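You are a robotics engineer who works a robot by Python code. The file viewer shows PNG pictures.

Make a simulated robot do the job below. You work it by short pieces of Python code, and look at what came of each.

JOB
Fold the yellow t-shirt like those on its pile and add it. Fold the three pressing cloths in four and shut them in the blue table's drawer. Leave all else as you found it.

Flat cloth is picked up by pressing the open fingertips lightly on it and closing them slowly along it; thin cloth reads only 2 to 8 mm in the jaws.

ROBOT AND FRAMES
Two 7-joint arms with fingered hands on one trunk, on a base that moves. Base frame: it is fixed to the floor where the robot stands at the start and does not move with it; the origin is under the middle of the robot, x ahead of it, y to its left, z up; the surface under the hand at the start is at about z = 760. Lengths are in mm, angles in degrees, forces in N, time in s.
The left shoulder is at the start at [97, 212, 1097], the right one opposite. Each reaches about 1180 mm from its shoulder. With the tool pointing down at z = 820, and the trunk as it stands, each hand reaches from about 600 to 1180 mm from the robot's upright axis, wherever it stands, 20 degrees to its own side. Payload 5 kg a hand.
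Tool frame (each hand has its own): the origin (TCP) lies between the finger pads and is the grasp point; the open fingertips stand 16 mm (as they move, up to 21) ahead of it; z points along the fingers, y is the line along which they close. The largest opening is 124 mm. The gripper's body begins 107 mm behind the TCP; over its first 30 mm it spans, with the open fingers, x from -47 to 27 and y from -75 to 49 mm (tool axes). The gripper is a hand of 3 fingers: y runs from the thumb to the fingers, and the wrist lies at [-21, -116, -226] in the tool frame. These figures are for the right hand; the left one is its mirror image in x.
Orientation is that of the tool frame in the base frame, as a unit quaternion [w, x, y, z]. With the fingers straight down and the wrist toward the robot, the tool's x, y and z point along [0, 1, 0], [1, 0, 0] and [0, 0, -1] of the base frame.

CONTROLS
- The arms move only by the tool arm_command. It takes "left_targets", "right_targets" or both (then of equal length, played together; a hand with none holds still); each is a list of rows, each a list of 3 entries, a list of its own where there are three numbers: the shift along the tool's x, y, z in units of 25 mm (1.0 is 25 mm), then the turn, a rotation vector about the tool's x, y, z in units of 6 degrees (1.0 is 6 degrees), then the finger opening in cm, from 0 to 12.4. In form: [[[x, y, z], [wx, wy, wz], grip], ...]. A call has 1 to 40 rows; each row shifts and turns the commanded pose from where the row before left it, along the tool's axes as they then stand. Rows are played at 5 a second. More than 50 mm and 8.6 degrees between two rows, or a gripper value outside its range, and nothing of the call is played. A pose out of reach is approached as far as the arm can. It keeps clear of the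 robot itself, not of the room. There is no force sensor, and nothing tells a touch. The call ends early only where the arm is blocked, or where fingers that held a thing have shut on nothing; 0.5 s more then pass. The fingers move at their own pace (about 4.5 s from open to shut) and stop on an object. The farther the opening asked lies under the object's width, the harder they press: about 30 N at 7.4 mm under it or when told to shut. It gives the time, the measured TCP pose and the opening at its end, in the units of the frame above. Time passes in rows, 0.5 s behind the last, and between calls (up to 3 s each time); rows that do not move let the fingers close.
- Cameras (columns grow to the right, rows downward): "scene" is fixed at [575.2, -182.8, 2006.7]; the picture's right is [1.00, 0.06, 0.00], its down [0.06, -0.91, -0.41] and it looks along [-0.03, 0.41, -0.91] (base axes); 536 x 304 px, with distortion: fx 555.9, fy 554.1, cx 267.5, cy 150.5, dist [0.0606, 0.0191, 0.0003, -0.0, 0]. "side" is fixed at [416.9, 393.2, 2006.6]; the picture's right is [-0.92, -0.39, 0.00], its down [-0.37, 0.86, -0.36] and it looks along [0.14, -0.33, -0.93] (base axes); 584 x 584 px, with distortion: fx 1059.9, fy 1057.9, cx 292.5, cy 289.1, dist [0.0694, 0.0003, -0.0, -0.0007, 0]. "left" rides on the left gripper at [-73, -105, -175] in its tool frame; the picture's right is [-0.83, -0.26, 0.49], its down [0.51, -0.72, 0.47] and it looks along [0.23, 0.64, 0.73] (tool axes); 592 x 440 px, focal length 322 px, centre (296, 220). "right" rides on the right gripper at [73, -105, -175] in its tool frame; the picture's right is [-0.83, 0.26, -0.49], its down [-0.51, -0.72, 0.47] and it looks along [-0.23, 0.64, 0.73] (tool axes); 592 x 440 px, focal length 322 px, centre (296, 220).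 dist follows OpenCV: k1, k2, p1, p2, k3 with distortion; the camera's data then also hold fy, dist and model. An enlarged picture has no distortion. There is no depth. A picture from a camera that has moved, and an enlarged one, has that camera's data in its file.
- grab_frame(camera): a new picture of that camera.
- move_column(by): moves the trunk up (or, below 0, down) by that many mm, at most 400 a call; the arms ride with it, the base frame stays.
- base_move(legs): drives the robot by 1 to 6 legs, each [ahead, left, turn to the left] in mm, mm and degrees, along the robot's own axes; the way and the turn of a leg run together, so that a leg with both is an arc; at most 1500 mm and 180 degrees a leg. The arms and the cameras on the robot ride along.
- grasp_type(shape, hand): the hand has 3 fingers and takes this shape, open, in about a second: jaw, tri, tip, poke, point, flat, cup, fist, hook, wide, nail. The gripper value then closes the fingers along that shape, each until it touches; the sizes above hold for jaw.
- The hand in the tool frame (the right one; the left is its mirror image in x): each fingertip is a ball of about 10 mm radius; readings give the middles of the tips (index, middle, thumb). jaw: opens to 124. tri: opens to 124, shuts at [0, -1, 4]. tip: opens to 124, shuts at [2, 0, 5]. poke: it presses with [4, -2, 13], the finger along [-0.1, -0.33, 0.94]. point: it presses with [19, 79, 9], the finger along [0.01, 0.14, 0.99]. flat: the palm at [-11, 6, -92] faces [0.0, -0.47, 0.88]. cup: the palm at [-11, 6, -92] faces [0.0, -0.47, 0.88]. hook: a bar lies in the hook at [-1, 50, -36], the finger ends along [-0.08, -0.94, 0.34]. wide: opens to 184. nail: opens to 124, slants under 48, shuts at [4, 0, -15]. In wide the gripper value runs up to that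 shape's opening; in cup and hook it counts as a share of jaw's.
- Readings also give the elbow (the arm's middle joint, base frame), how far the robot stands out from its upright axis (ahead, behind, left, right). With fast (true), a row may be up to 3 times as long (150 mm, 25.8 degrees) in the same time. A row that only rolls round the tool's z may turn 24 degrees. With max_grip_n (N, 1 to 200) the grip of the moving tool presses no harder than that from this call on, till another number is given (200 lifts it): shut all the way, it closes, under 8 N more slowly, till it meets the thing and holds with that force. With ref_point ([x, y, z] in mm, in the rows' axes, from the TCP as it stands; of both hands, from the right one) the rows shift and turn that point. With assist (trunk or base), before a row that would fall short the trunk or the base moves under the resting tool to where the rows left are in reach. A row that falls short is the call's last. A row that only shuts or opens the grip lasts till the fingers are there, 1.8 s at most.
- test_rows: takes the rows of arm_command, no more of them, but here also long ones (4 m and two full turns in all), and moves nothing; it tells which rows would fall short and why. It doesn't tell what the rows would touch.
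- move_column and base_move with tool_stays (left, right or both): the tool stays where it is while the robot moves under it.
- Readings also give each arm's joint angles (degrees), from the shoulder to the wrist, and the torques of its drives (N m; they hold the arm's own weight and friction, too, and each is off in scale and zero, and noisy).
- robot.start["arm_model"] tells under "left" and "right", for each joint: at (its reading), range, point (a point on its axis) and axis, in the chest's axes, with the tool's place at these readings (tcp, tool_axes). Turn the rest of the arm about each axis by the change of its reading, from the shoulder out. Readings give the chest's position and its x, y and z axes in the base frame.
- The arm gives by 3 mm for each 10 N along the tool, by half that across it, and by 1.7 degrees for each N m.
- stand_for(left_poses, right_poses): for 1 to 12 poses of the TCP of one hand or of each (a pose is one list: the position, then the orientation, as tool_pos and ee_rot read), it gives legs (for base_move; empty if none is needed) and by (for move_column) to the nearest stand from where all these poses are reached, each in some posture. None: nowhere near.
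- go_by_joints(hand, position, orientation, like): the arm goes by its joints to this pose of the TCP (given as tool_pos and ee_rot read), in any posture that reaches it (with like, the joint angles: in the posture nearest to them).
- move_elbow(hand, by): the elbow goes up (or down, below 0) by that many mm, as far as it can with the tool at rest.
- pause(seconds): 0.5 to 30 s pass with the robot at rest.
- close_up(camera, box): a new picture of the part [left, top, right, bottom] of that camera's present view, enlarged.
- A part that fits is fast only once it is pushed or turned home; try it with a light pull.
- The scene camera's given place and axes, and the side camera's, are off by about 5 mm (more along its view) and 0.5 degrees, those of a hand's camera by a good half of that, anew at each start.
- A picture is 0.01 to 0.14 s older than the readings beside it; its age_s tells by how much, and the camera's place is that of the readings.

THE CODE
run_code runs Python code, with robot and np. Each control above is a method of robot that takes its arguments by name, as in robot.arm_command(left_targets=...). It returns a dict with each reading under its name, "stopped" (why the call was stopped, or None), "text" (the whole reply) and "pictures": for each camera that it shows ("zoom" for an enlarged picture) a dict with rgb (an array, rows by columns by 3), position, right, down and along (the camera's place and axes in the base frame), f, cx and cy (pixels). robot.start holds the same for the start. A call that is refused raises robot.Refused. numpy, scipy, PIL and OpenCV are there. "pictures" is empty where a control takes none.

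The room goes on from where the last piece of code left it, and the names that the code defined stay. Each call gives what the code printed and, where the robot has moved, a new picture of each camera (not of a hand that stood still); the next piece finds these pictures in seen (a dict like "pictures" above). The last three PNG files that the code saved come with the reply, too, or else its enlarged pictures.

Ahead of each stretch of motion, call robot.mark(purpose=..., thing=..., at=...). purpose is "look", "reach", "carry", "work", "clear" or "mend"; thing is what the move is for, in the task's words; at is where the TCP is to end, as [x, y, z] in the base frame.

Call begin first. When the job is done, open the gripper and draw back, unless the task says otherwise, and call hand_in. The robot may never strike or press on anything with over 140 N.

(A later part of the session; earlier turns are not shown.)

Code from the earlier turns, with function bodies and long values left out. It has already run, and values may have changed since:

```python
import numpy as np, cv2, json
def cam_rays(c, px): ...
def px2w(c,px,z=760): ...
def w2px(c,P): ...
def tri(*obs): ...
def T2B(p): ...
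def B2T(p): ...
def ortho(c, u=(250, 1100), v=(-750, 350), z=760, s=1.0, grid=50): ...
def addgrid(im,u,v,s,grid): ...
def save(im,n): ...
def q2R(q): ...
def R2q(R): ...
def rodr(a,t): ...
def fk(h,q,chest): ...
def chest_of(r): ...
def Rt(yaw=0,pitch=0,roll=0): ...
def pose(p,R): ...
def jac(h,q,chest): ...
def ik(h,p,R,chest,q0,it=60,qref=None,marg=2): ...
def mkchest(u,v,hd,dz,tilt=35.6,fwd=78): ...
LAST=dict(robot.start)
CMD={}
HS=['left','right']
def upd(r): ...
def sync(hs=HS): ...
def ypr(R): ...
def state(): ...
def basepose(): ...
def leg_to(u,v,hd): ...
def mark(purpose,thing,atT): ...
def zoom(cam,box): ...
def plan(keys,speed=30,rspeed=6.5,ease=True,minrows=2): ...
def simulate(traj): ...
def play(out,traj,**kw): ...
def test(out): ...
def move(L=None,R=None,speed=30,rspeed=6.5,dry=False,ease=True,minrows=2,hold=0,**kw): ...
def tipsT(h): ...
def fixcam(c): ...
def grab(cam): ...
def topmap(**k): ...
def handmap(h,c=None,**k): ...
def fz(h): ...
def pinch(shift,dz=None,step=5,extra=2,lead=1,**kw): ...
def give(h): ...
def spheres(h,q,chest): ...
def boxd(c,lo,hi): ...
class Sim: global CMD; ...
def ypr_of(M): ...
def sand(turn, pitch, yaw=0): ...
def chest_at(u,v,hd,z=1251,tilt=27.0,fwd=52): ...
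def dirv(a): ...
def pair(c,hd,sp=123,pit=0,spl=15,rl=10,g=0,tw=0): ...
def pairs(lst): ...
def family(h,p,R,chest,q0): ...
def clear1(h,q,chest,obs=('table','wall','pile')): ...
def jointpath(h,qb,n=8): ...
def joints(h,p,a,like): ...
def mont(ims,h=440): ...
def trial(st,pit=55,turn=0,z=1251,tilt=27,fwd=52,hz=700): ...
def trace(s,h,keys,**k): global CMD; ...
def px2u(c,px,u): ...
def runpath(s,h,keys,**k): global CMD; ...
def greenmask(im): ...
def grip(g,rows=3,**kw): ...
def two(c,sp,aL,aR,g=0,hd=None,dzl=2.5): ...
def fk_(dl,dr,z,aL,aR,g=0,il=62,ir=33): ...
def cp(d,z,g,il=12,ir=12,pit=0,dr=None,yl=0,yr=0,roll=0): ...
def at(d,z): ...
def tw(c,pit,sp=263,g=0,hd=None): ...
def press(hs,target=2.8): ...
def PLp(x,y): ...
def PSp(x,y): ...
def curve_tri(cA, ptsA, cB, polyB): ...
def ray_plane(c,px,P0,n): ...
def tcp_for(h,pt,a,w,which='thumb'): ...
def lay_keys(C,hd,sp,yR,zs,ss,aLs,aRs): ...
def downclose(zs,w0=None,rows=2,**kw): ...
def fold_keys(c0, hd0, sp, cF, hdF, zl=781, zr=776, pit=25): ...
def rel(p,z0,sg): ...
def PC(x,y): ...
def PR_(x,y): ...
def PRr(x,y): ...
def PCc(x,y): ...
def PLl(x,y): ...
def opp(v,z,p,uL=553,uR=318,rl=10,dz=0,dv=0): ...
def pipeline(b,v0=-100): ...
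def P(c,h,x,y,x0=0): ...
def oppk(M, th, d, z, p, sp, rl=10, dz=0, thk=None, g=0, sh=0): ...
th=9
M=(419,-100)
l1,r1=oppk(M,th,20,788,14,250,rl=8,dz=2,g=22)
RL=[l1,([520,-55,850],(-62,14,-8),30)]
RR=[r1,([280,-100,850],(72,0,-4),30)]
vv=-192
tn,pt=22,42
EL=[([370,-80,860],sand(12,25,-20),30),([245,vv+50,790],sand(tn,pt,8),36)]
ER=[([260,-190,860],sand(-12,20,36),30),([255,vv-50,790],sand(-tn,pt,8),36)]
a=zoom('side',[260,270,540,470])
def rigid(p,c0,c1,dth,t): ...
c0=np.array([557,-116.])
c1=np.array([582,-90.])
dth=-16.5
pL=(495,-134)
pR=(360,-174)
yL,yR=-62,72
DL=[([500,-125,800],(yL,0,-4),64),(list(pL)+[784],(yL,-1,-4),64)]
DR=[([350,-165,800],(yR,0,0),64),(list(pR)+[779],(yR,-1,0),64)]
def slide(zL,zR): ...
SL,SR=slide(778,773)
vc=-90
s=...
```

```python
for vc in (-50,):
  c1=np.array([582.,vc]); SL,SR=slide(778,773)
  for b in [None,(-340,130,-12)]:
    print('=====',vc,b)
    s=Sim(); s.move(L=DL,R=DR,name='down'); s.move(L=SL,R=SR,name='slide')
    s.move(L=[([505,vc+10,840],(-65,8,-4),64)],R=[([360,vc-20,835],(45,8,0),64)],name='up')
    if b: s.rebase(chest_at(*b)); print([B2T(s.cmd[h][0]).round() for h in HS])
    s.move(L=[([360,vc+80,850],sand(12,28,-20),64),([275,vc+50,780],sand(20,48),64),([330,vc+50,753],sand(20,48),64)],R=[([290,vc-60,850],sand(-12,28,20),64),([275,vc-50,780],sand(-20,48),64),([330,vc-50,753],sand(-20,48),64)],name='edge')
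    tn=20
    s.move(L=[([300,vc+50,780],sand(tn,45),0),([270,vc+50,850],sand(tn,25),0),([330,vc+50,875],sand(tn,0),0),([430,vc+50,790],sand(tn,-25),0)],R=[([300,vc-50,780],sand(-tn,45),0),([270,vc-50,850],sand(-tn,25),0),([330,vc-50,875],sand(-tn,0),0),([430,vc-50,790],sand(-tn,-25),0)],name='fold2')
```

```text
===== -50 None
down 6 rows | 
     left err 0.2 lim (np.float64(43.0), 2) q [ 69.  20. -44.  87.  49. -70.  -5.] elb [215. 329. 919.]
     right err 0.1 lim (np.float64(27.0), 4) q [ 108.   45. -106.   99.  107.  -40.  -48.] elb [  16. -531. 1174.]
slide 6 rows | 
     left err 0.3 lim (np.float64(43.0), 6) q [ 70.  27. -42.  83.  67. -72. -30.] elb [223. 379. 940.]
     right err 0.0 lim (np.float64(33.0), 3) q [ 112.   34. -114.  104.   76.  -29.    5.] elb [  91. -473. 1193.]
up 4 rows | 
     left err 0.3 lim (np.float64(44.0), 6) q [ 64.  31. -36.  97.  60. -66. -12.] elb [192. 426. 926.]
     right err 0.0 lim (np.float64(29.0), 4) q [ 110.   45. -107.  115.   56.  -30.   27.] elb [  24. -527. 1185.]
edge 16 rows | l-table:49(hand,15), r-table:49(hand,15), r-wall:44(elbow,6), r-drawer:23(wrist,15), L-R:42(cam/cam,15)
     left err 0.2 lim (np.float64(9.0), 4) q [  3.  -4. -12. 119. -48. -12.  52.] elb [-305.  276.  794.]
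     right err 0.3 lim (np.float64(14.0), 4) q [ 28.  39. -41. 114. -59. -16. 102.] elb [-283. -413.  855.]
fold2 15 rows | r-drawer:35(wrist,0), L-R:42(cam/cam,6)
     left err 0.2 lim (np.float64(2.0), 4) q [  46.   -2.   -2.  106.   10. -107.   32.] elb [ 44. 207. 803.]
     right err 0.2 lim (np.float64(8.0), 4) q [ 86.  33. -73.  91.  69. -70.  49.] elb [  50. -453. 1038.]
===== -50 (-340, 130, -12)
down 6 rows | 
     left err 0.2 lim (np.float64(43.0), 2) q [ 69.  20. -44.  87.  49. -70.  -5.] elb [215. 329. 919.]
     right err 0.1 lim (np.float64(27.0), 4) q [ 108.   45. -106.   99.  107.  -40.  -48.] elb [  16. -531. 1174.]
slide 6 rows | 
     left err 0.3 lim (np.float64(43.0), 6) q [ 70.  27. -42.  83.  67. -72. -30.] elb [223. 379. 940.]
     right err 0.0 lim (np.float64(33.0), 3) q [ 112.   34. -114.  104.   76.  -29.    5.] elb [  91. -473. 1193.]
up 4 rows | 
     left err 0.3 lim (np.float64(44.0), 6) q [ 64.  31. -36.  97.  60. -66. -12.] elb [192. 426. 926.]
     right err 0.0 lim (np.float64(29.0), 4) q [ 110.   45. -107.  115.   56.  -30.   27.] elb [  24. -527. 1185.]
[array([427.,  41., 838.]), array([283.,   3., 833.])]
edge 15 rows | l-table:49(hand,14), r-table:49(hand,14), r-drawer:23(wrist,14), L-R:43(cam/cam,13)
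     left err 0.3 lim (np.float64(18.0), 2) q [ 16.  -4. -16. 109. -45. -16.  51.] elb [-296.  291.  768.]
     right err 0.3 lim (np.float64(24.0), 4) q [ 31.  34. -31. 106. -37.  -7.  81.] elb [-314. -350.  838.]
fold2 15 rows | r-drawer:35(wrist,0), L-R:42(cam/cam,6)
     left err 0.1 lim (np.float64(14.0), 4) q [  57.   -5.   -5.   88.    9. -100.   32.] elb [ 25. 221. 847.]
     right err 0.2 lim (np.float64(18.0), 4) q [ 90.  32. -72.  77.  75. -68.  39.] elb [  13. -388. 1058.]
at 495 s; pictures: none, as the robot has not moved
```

```python
mark('reach','green pressing cloth',DL[-1][0])
move(L=DL,R=DR,speed=[26,12],hold=1); state()
press(['left','right'],target=2.0); state()
```

```text
left T [ 494.7 -133.9  784.3] ypr [-62.   -1.3  -3.9] err [-0.3  0.1  0.3] w 62.7 elb [215.8 328.6 917.9] tipz [769.1 766.7 771. ]
    q [ 68.7  20.1 -44.1  87.3  49.2 -70.2  -4.5] tq [43.3  3.4 15.3  9.6  0.2  1.5  0.2]
right T [ 359.4 -174.1  778.8] ypr [72.1 -0.9  0.1] err [-0.6 -0.1 -0.2] w 62.1 elb [  14.6 -531.2 1169. ] tipz [762.6 763.5 765.4]
    q [ 106.7   45.6 -105.1   98.8  106.7  -40.8  -47.5] tq [42.4  2.2 16.4  2.2  0.8  1.2  0.1]
  give {'left': 0.3, 'right': -0.2}
  give {'left': 0.9, 'right': 0.9}
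  give {'left': 1.2, 'right': 1.3}
left T [ 494.9 -133.6  781.4] ypr [-62.  -1.  -4.] err [-0.1  0.4  1.2] w 64.2 elb [213.8 329.2 917.1] tipz [766.5 764.6 767.9]
    q [ 68.4  20.2 -44.2  87.1  49.1 -69.6  -4.8] tq [39.5  2.5 13.6  9.4  0.2  0.7  0. ]
right T [ 359.3 -173.5  776. ] ypr [72.  -0.7  0.3] err [-0.7  0.5  1.3] w 63.3 elb [  16.1 -530.4 1170.9] tipz [759.9 760.8 762.4]
    q [ 106.9   45.4 -105.9   98.5  107.4  -40.   -48.1] tq [38.2  2.  14.2  2.1  0.7  0.5  0.1]
at 498 s; pictures: scene, right, left, side
```

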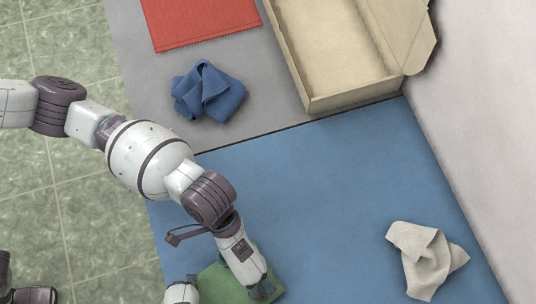

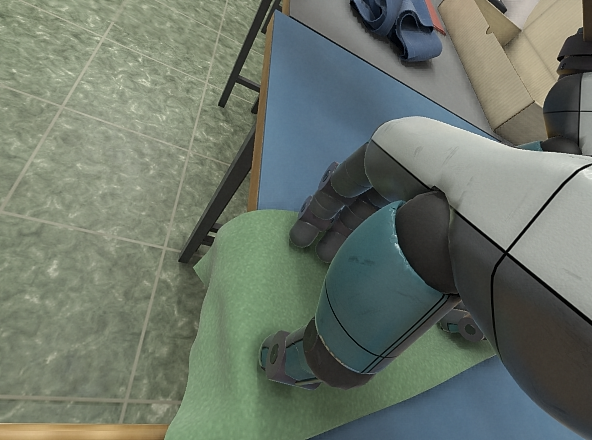

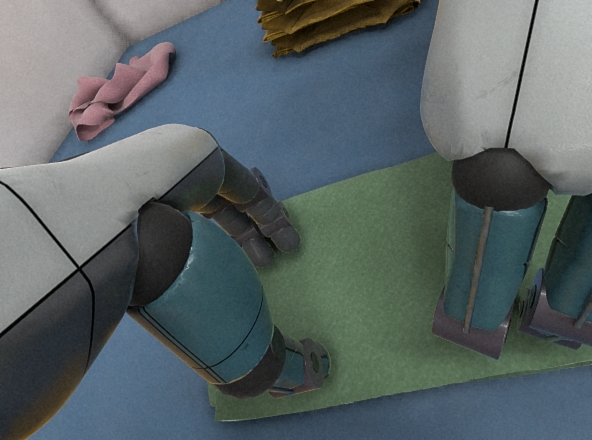

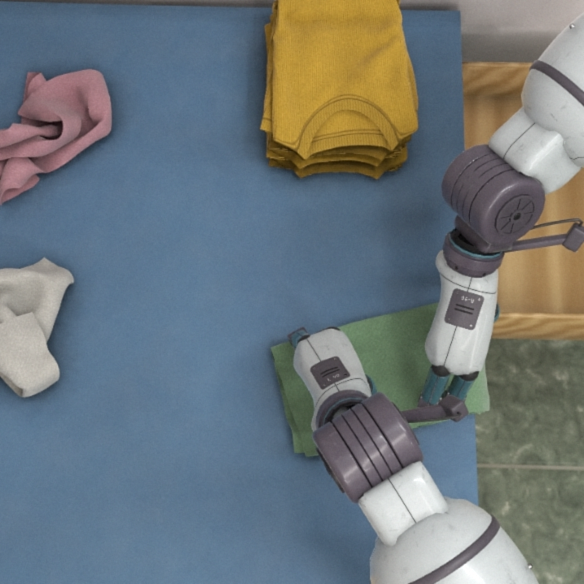

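```python
vc=-50; c1=np.array([582.,vc]); SL,SR=slide(CMD['left'][0][2],CMD['right'][0][2])
mark('work','green pressing cloth',SL[-1][0])
move(L=SL,R=SR,speed=16,rspeed=3); state()
b=zoom('scene',[120,190,320,304]); save(ortho(fixcam(b),(250,620),(-180,80),763,2.6,20),'a.png')
zr=zoom('right',[150,170,400,440]); save(mont([zr['rgb']],560),'b.png')
```

```text
left T [516.4 -49.3 781. ] ypr [-78.5  -0.8  -4.2] err [-1.1  0.3  0.8] w 63.9 elb [221.5 378.  938.9] tipz [766.3 764.4 767.3]
    q [ 69.6  26.4 -41.7  83.   66.7 -72.4 -30. ] tq [42.2  6.7 15.5  9.   0.3  0.9  0.2]
right T [376.3 -50.2 776.1] ypr [55.4 -0.8  0.1] err [-0.3 -0.5  1.4] w 64.2 elb [  87.2 -476.1 1186. ] tipz [760.1 760.9 762.6]
    q [ 110.9   34.7 -112.4  104.    75.6  -30.3    4. ] tq [39.4 -0.6 15.   1.3  0.2  1.   0.2]
at 501 s; pictures: scene, right, left, side, a.png, b.png
```

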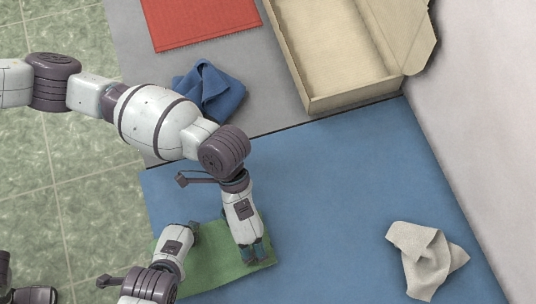

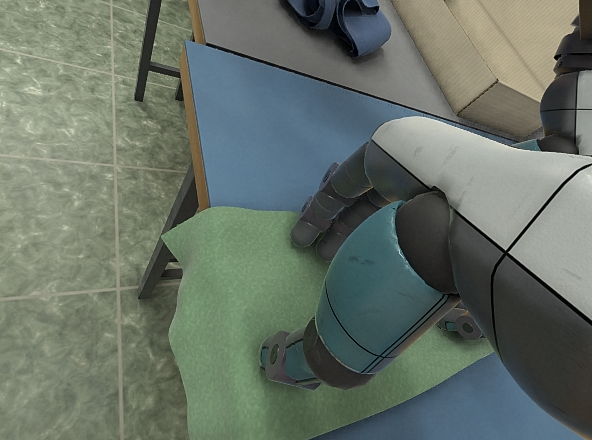

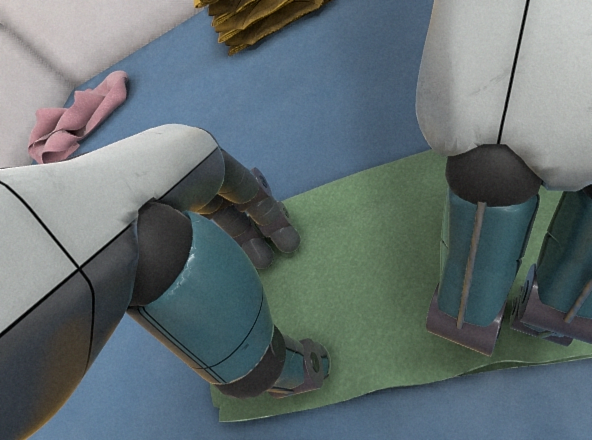

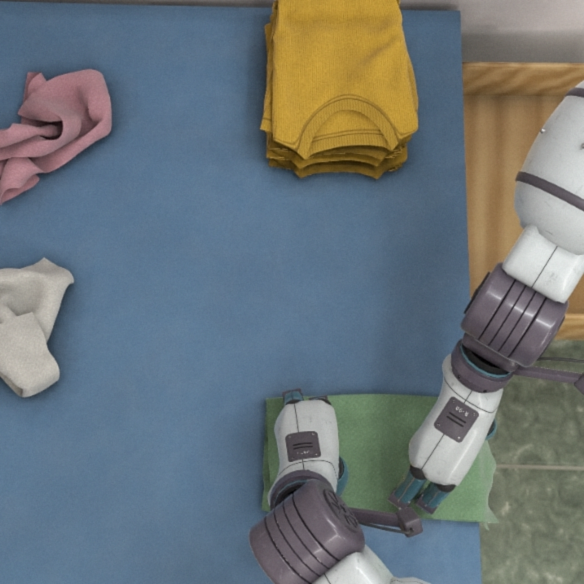

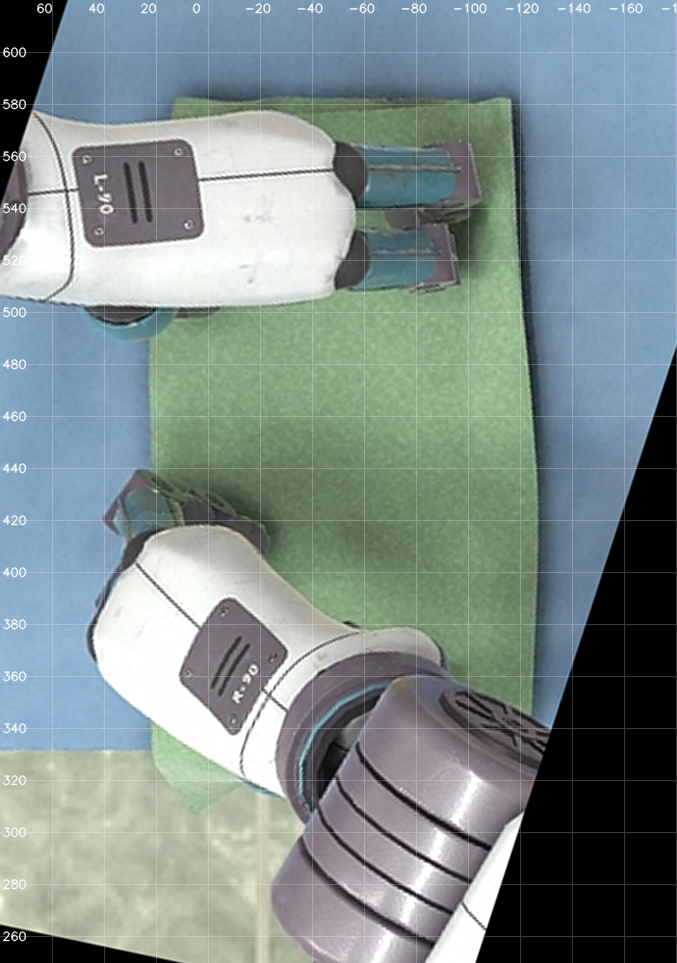

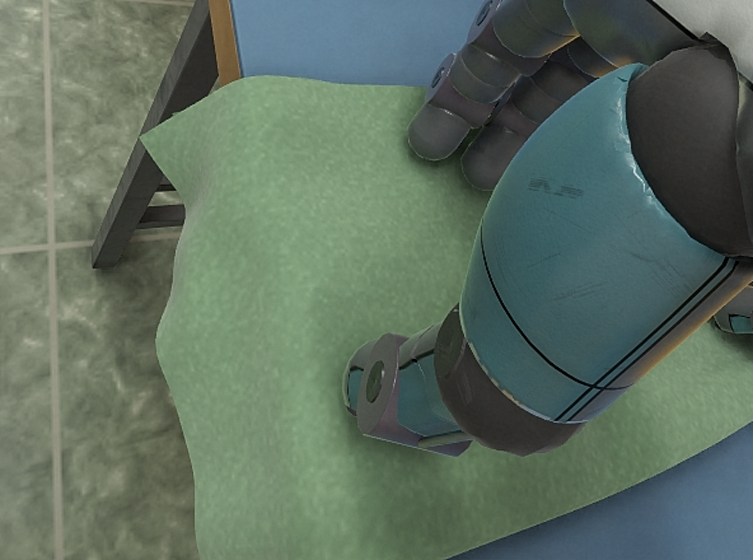

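```python
a=zoom('side',[440,420,560,540]); save(mont([a['rgb']],560),'a.png'); A=fixcam(a); B=fixcam(b)
```

```text
at 501 s; pictures: a.png
```

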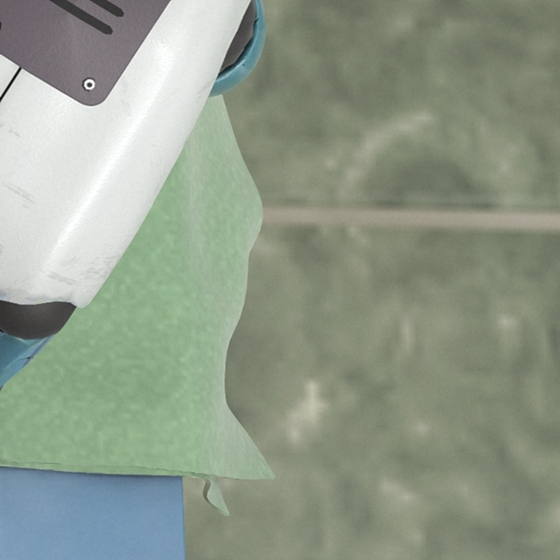

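```python
X,e=tri((A,P(a,560,275,477)),(zr,P(zr,560,140,138))); print('corner',B2T(X),e)
X,e=tri((A,P(a,560,262,210)),(zr,P(zr,560,156,345))); print('bulge',B2T(X),e)
X,e=tri((A,P(a,560,226,385)),(zr,P(zr,560,185,203))); print('dip',B2T(X),e)
X,e=tri((A,P(a,560,184,476)),(zr,P(zr,560,241,77))); print('edge',B2T(X),e)
print(B2T(zr['position']))
```

```text
corner [302.1  12.7 729. ] [3.1, 3.1]
bulge [301.7 -56.4 728.3] [2.9, 2.9]
dip [314.  -11.2 728.9] [4.0, 4.0]
edge [329.8  18.6 762. ] [2.0, 2.0]
[259.  -92.7 952.8]
at 501 s; pictures: none, as the robot has not moved
```

```python
def here(h,du=0,dv=0,dz=0,g=None):
    return (list(B2T(CMD[h][0])+[du,dv,dz]),tuple(ypr(CMD[h][1])),CMD[h][2]*10 if g is None else g)
move(L=[here('left',12)],R=[here('right',12)],speed=8); state()
a=zoom('side',[440,420,560,540]); zr=zoom('right',[150,170,400,440]); A=fixcam(a)
save(mont([a['rgb'],zr['rgb']],560),'a.png')
```

```text
left T [527.8 -49.5 781.8] ypr [-78.5  -0.7  -4.2] err [-1.6  0.2  1.6] w 63.9 elb [226.5 371.7 942. ] tipz [767.2 765.1 768. ]
    q [ 70.5  25.7 -41.6  80.8  67.2 -72.4 -31.3] tq [42.7  6.2 14.   8.6  0.3  1.   0.1]
right T [387.5 -48.9 776. ] ypr [55.6 -0.8  0.1] err [-1.2  0.7  1.3] w 63.6 elb [  92.7 -470.5 1185.8] tipz [760.2 759.8 762.5]
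    q [ 110.8   33.9 -112.   102.2   77.8  -30.3    1.9] tq [41.1 -0.1 14.7  0.5 -0.1  1.   0.1]
at 502 s; pictures: scene, right, left, side, a.png
```

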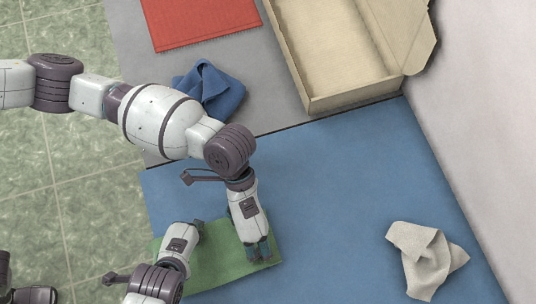

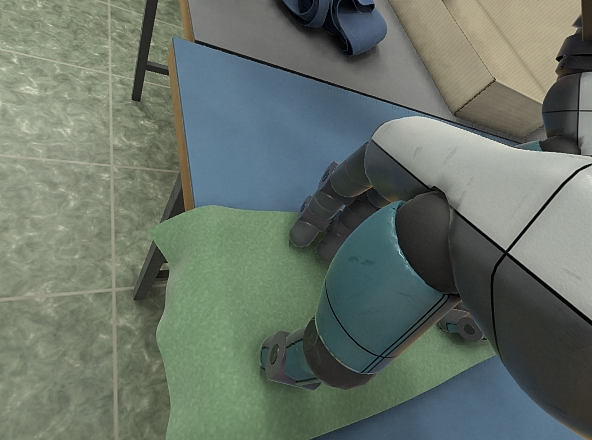

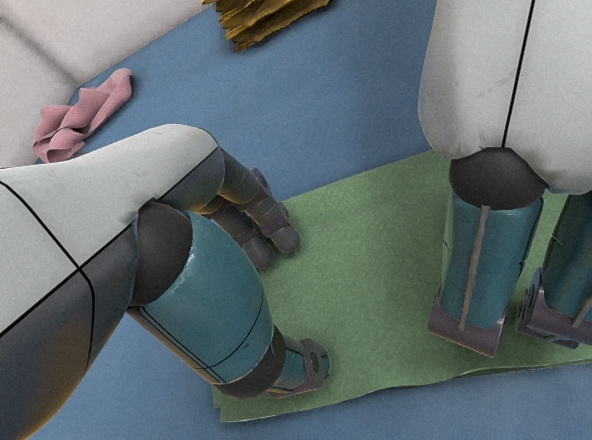

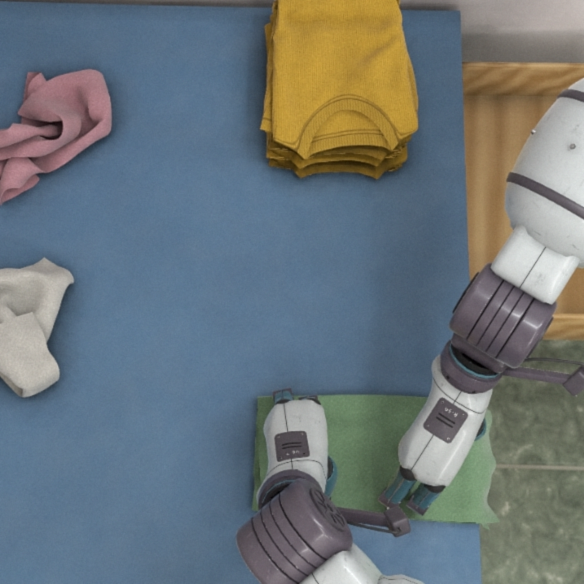

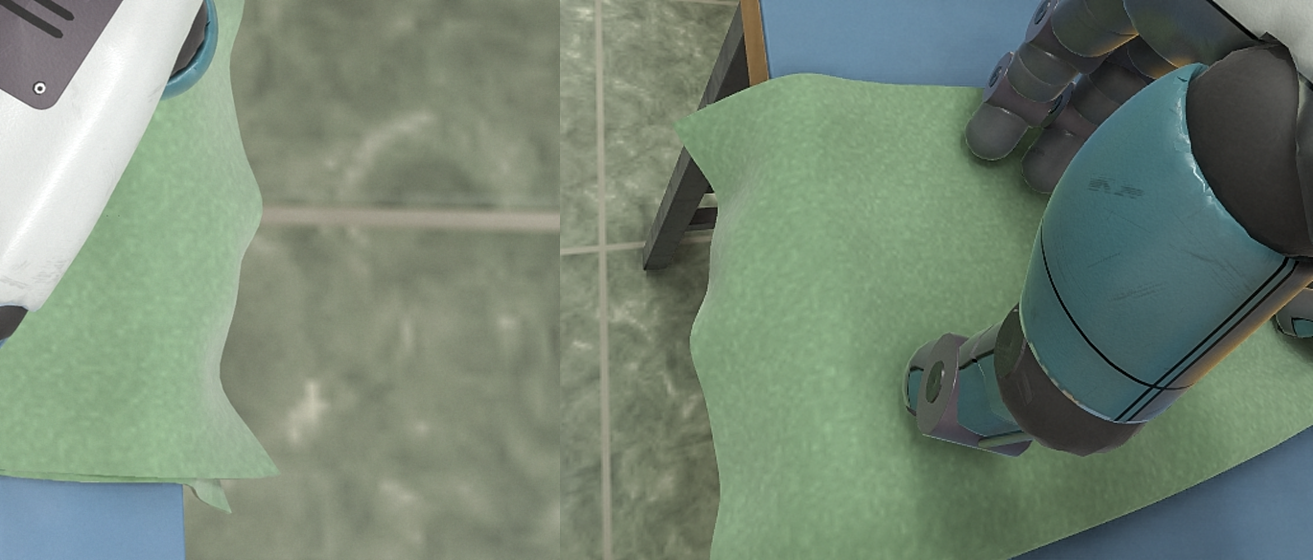

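```python
X,e=tri((A,P(a,560,278,474)),(zr,P(zr,560,676,127,560))); print('corner',B2T(X),e)
X,e=tri((A,P(a,560,262,210)),(zr,P(zr,560,690,340,560))); print('bulge',B2T(X),e)
UPL=[here('left',0,0,14),([505,vc+10,845],(-60,10,-4),56)]; UPR=[here('right',0,0,14),([380,vc-30,840],(45,8,0),56)]
b2=(-340,130,-12)
EL=[([350,vc+85,850],sand(12,28,-20),56),([272,vc+52,765],sand(20,50),56)]; ER=[([275,vc-30,830],sand(-12,28,20),56),([272,vc-52,765],sand(-20,50),56)]
s=Sim(); s.move(L=UPL,R=UPR,name='up'); s.rebase(chest_at(*b2)); print([B2T(s.cmd[h][0]).round() for h in HS]); s.move(L=EL,R=ER,name='edge')
mark('reach','green pressing cloth',EL[-1][0])
move(L=UPL,R=UPR,speed=[14,30])
r=robot.base_move(legs=[leg_to(*b2)]); upd(r); sync(); print(r['stopped'], basepose()); state()
s=Sim(); s.move(L=EL,R=ER,name='edge')
```

```text
corner [303.5  13.4 738.6] [3.4, 3.4]
bulge [303.7 -54.3 737.8] [2.9, 2.9]
up 6 rows | L-R:58(thumb/hand,2)
     left err 0.3 lim (np.float64(41.0), 6) q [ 62.  31. -35. 100.  55. -64.  -6.] elb [181. 430. 917.]
     right err 0.2 lim (np.float64(32.0), 4) q [ 110.   44. -107.  112.   61.  -29.   22.] elb [  28. -524. 1191.]
[array([427.,  41., 842.]), array([304.,  -6., 837.])]
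edge 12 rows | r-drawer:32(wrist,11), L-R:47(cam/cam,11)
     left err 0.3 lim (np.float64(15.0), 2) q [  7.  -8. -15. 115. -48. -11.  48.] elb [-366.  273.  785.]
     right err 0.3 lim (np.float64(23.0), 4) q [ 21.  34. -25. 112. -43.  -5.  83.] elb [-378. -340.  836.]
None [-340.3  129.4  -12.3]
left T [426.4  37.2 844.3] ypr [-57.3  10.   -4.1] err [0. 0. 0.] w 54.6 elb [ 79.  490.7 914.2] tipz [836.4 834.4 823.7]
    q [ 61.6  31.1 -34.4 100.   55.4 -64.1  -6.6] tq [38.4  9.  15.6 10.2  0.4  1.6  0.2]
right T [303.8  -9.1 839.4] ypr [47.9  7.9 -0.1] err [0. 0. 0.] w 55.5 elb [ -26.4 -469.4 1190. ] tipz [829.5 829.2 820.6]
    q [ 110.3   44.  -106.8  112.1   61.   -28.7   21.7] tq [40.6  0.4 16.7  2.4  0.1  1.8  0.1]
edge 12 rows | r-drawer:32(wrist,11), L-R:47(cam/cam,11)
     left err 0.2 lim (np.float64(14.0), 2) q [  7.  -9. -15. 115. -48. -10.  47.] elb [-367.  270.  787.]
     right err 0.3 lim (np.float64(23.0), 4) q [ 21.  34. -25. 112. -42.  -5.  82.] elb [-379. -339.  836.]
at 506 s; pictures: scene, right, left, side
```

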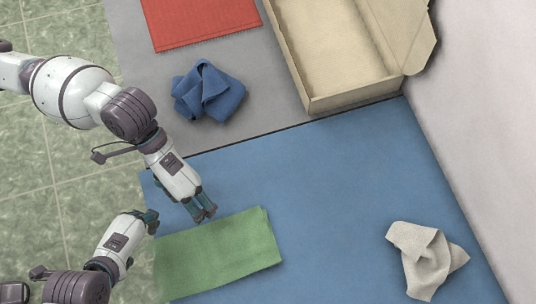

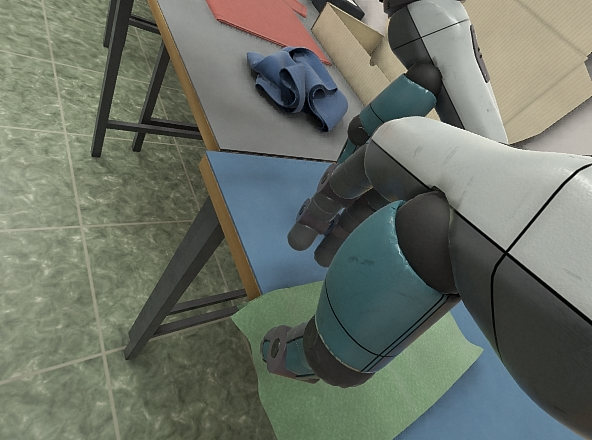

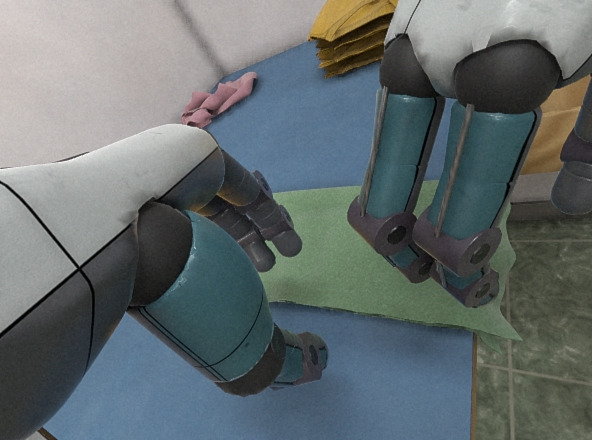

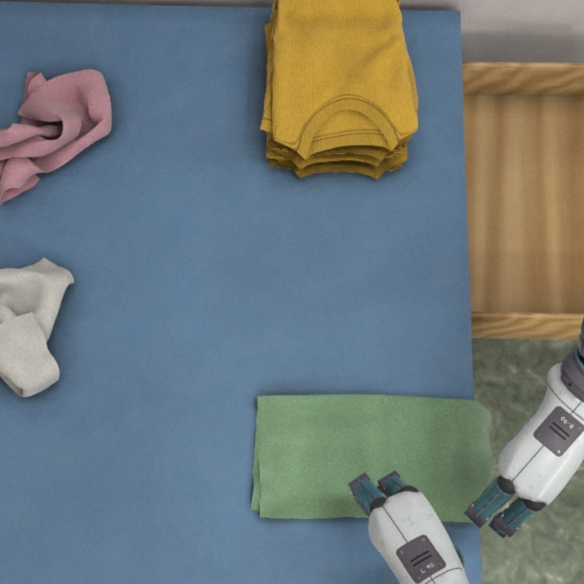

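```python
a=zoom('side',[240,330,510,584]); save(ortho(fixcam(a),(280,620),(-160,60),763,2.8,20),'c.png')
EL=[([345,vc+85,845],sand(12,28,-20),56),([272,vc+52,765],sand(20,50),56)]; ER=[([270,vc-25,820],sand(-12,30,20),56),([272,vc-52,765],sand(-20,50),56)]
move(L=EL,R=ER); state()
zl=zoom('left',[220,180,500,420]); zr=zoom('right',[92,180,372,420]); save(mont([zl['rgb'],zr['rgb']],560),'a.png')
for h in HS: print(h,tipsT(h))
```

```text
left T [271.2   2.6 765.6] ypr [-15.7  51.8 -12.8] err [-0.8  0.6  0.6] w 54.9 elb [-259.3  425.2  774.9] tipz [782.6 778.2 723.5]
    q [ 16.7  13.6 -32.6 114.9 -68.4 -33.3  84.7] tq [11.6  2.   4.3 14.2 -0.8  0.6  0.2]
right T [ 271.9 -102.3  765.2] ypr [15.5 51.7 12.5] err [-0.1 -0.3  0.2] w 55.5 elb [-367.2 -366.1  852. ] tipz [783.4 777.8 722.7]
    q [ 23.8  37.8 -30.2 112.2 -63.5  -8.8 106.2] tq [16.1 12.6  8.7 14.1  0.1 -0.   0.1]
left [[296.   -7.  792.6]
 [303.9  15.5 788.2]
 [250.    1.6 733.5]]
right [[ 298.   -92.1  793.4]
 [ 303.9 -115.4  787.8]
 [ 248.8 -101.4  732.7]]
at 510 s; pictures: scene, right, left, side, c.png, a.png
```

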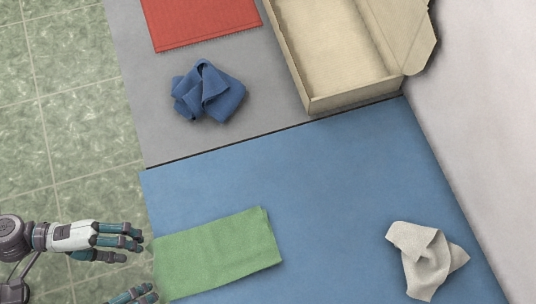

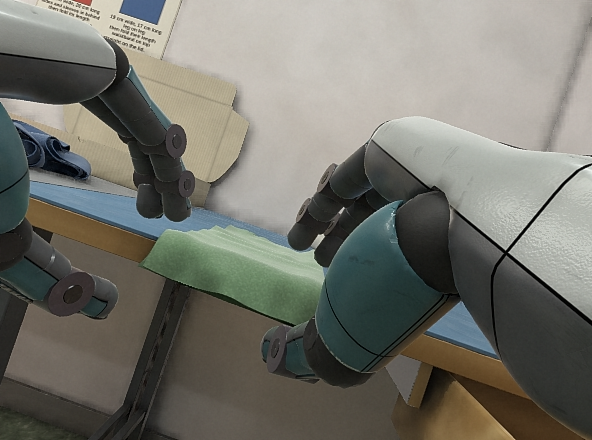

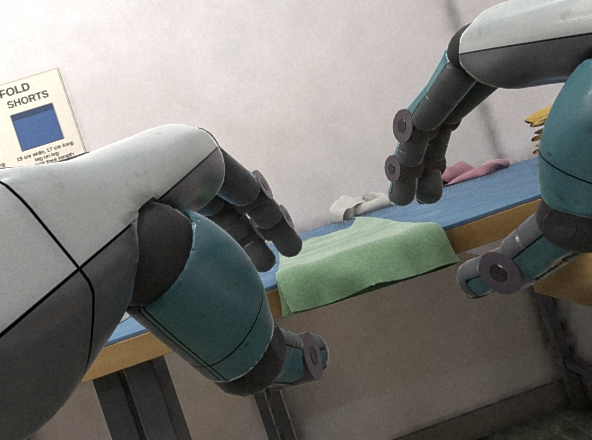

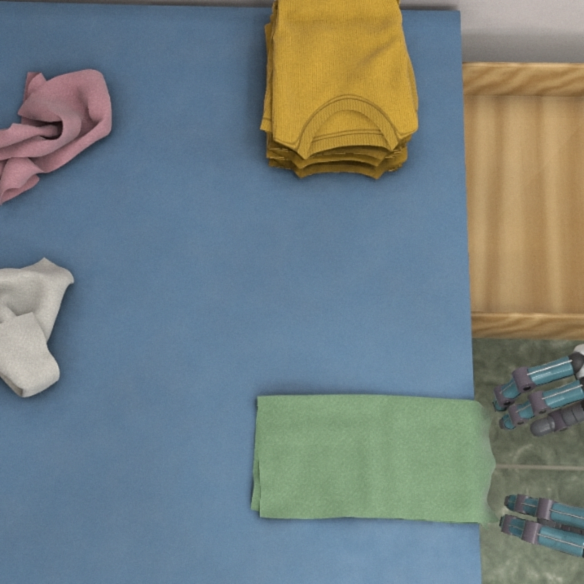

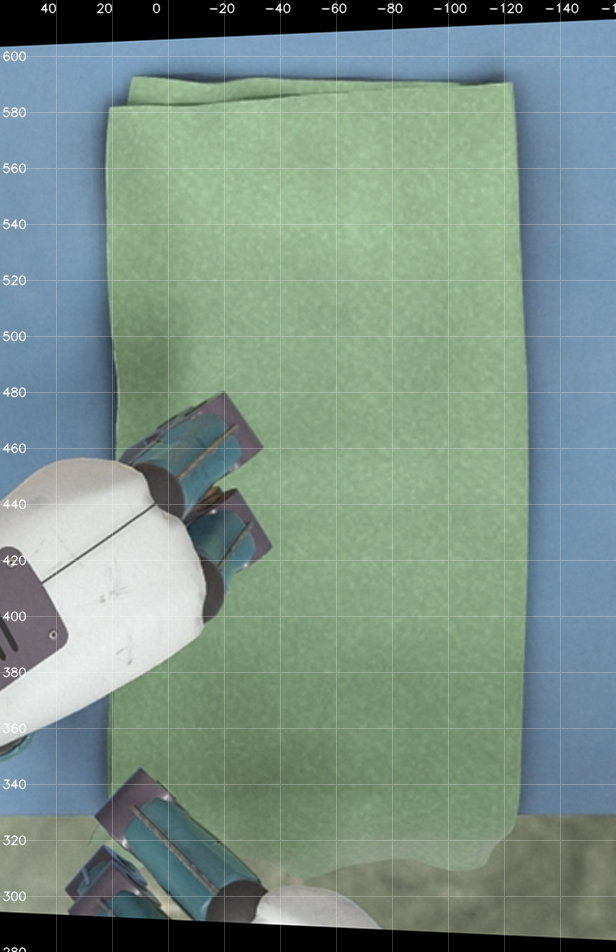

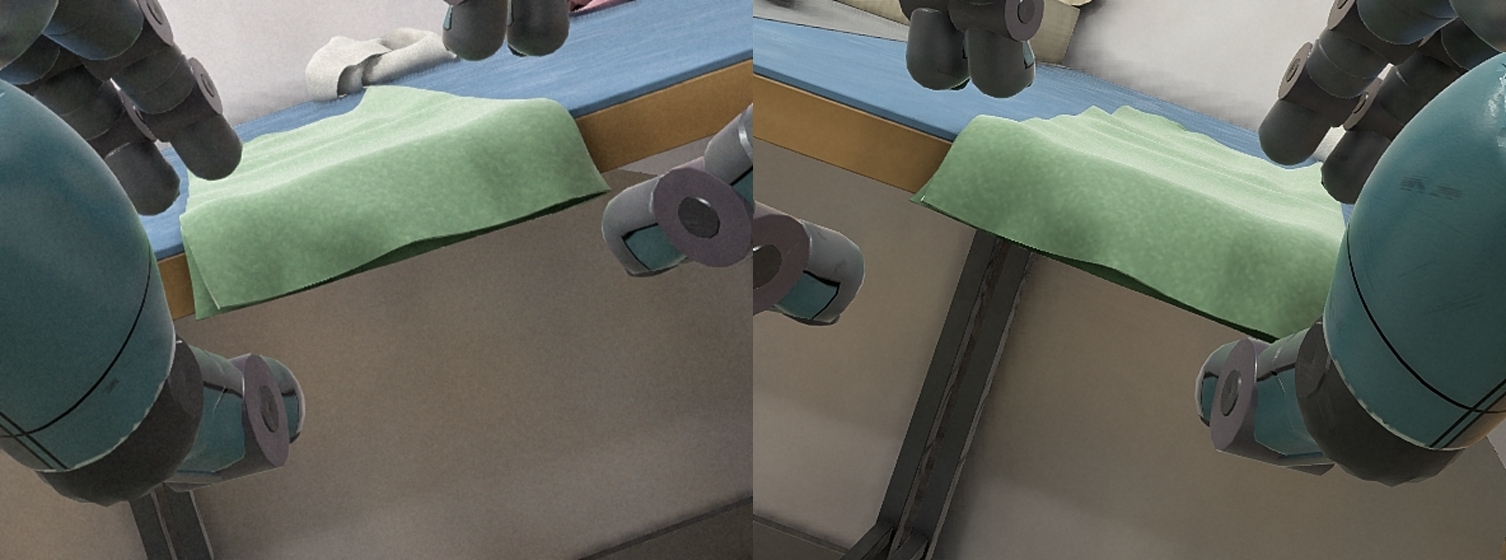

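```python
w1=int(zl['rgb'].shape[1]*560/zl['rgb'].shape[0])
pl=lambda x,y:(zl,P(zl,560,x,y)); pr=lambda x,y:(zr,P(zr,560,x,y,w1))
a=zoom('side',[440,380,580,540]); A=fixcam(a); save(mont([a['rgb']],640),'a.png')
for n,o in [('topL',[pl(218,308),pr(911,199)]),('lowL',[pl(197,319),pr(921,205)]),('bulge',[pl(425,239),pr(1105,264)])]:
    X,e=tri(*o); print(n,B2T(X),e)
# slab edges seen by each hand camera, on the plane u=327..329
for n,c,pts in [('L top',zl,[(600,108),(740,64),(160,259)]),('L bot',zl,[(610,168),(730,125),(180,318)])]:
    print(n,ray_plane(c,[P(c,560,*p) for p in pts],[328,0,0],np.array([1,0,0.])))
for n,c,pts in [('R top',zr,[(760,75),(945,141)]),('R bot',zr,[(760,139),(910,192)])]:
    print(n,ray_plane(c,[P(c,560,*p,w1) for p in pts],[328,0,0],np.array([1,0,0.])))
print(B2T(zl['position']),B2T(zr['position']))
zl2=zoom('left',[250,270,330,335]); zr2=zoom('right',[120,230,200,295]); save(mont([zl2['rgb'],zr2['rgb']],500),'b.png')
```

```text
topL [284.1   9.7 743.9] [3.3, 3.3]
lowL [314.7  19.8 734.3] [3.5, 3.5]
bulge [274.4 -54.2 746.6] [2.6, 2.6]
L top [[ 328.  -142.1  759.6]
 [ 328.  -196.9  758.4]
 [ 328.    27.   758.9]]
L bot [[ 328.  -138.6  737.7]
 [ 328.  -186.1  738.4]
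 [ 328.    26.9  736.6]]
R top [[328.   97.6 752.3]
 [328.   24.9 751.5]]
R bot [[328.   90.  730.3]
 [328.   31.1 729.9]]
[ 58.2  -5.6 807.3] [ 59.6 -92.7 806. ]
at 510 s; pictures: a.png, b.png
```

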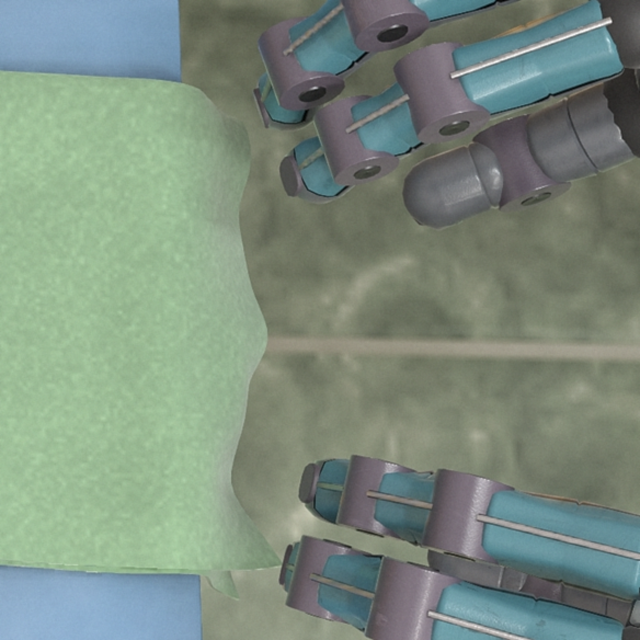

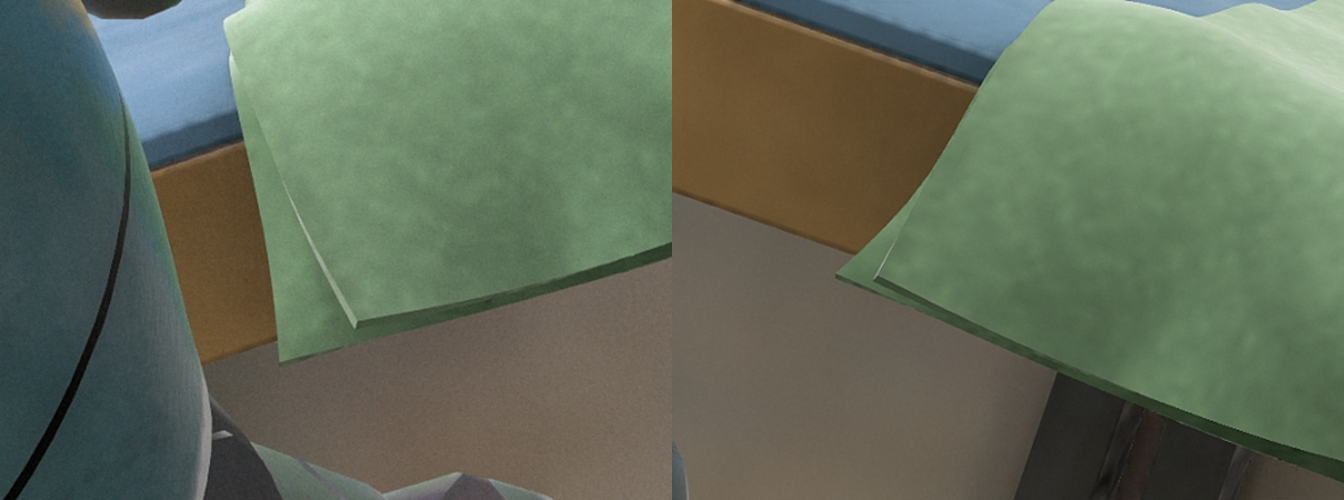

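```python
def overlay(c,hs=HS,H=700,extra=()):
    k=H/c['rgb'].shape[0]; im=cv2.resize(c['rgb'],None,fx=k,fy=k,interpolation=cv2.INTER_CUBIC)
    for t in [t for h in hs for t in tipsT(h)]+list(extra):
        X=T2B(t); p=w2px(c,X)[0]*k; d=(X-c['position'])@c['along']
        if np.isfinite(p).all(): cv2.circle(im,tuple(int(x) for x in p),int(10*c['f']*k/d),(255,0,0),1,cv2.LINE_AA)
    return im
a=zoom('side',[450,390,584,560]); A=fixcam(a); b=zoom('scene',[90,210,190,304]); B=fixcam(b)
save(np.hstack([overlay(A),overlay(B)]),'a.png')
print(B2T(px2w(A,[P(a,700,100,100)],763)))
```

```text
[[ 366.8 -106.6  763. ]]
at 510 s; pictures: a.png
```

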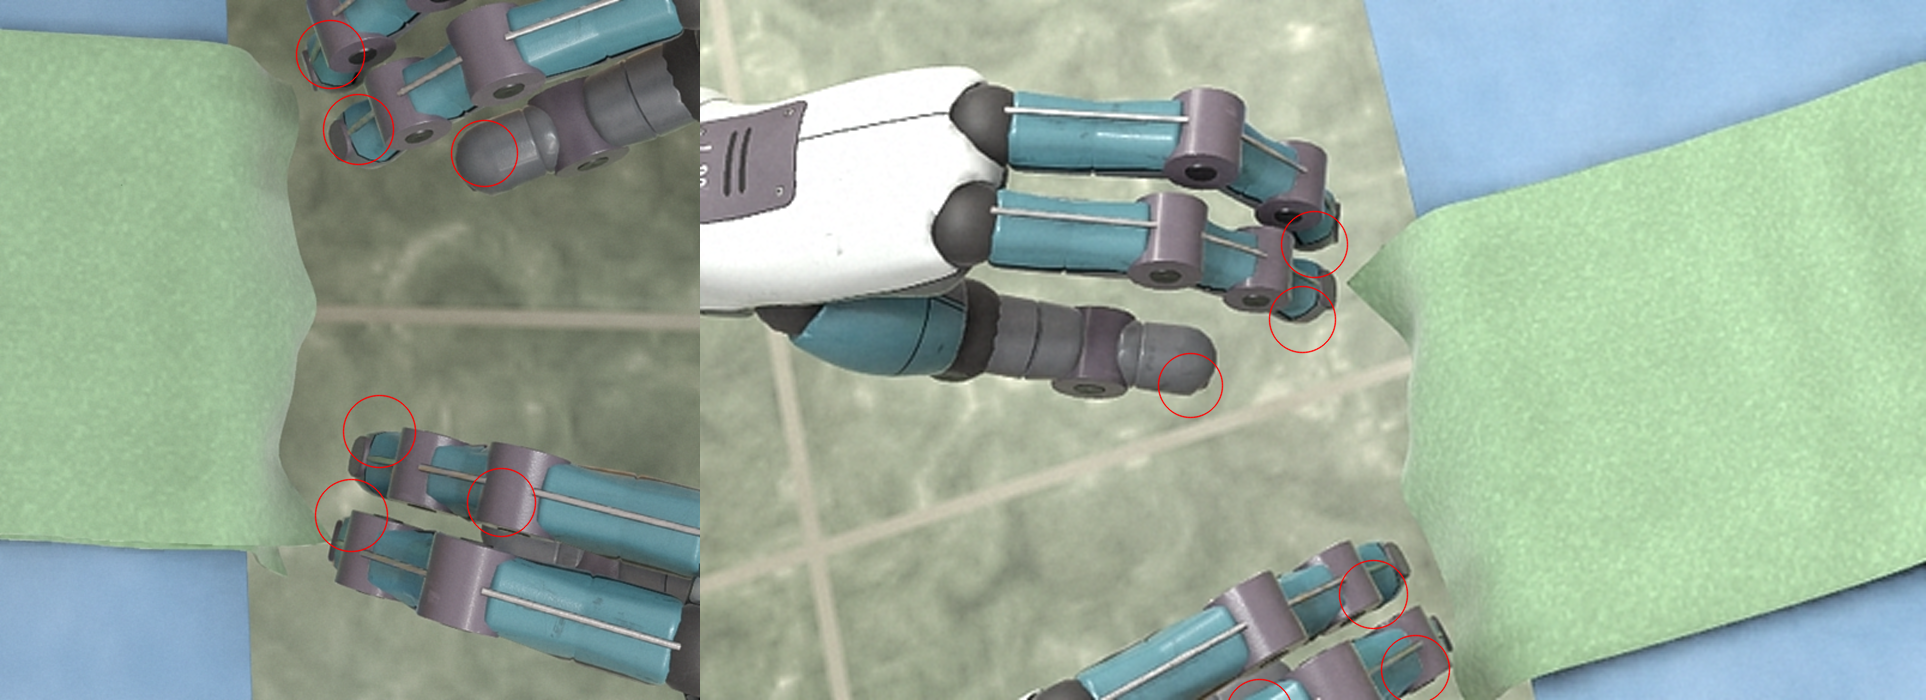

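```python
ZO={'left':0,'right':-6}; AS={'left':sand(20,50),'right':sand(-20,50)}
def thumbkeys(h,v,path,a=None):
    a=a or AS[h]; return [(tcp_for(h,[u,v,z+ZO[h]+1],a,w),a,w) for u,z,w in path]
VT={'left':-7,'right':-108}
path=[(292,716,66),(323,717,66),(325,725,66),(320,731,66),(318,741,66)]
KL=thumbkeys('left',VT['left'],path); KR=thumbkeys('right',VT['right'],path)
s=Sim(); s.move(L=KL,R=KR,name='scoop',speed=[22,14,5,4,5])
mark('reach','green pressing cloth',KL[-1][0])
move(L=KL,R=KR,speed=[22,14,5,4,5]); state()
for h in HS: print(h,tipsT(h))
zl=zoom('left',[220,200,480,420]); zr=zoom('right',[112,200,372,420]); save(mont([zl['rgb'],zr['rgb']],560),'a.png')
```

```text
scoop 12 rows | l-table:40(hand,4), r-table:35(hand,4), r-drawer:6(wrist,2), L-R:46(cam/cam,2)
     left err 0.2 lim (np.float64(31.0), 4) q [ 25.  14. -32. 110. -60. -33.  81.] elb [-192.  410.  772.]
     right err 0.3 lim (np.float64(34.0), 4) q [ 35.  38. -36. 105. -59. -10. 107.] elb [-294. -378.  858.]
left T [342.7  -5.5 778. ] ypr [-15.6  51.7 -12.7] err [-0.5  0.3  0.9] w 63.9 elb [-195.   408.   772.1] tipz [799.3 794.4 731.9]
    q [ 24.9  13.2 -31.5 109.8 -60.1 -32.9  80.5] tq [18.1  2.2  5.1 13.4 -0.8  0.7  0.3]
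right T [ 342.7 -108.7  771.1] ypr [15.5 51.9 12.3] err [-0.4  0.5  0. ] w 64.2 elb [-294.2 -376.9  856.9] tipz [792.9 787.3 724.9]
    q [ 34.9  37.4 -36.4 105.1 -59.2  -9.8 106.4] tq [22.9 12.5 10.9 12.9 -0.1  0.2  0.1]
left [[370.8 -16.3 809.3]
 [378.4   6.7 804.4]
 [316.4  -7.3 741.9]]
right [[ 370.7  -98.4  802.9]
 [ 377.4 -121.3  797.3]
 [ 316.9 -107.7  734.9]]
at 513 s; pictures: scene, right, left, side, a.png
```

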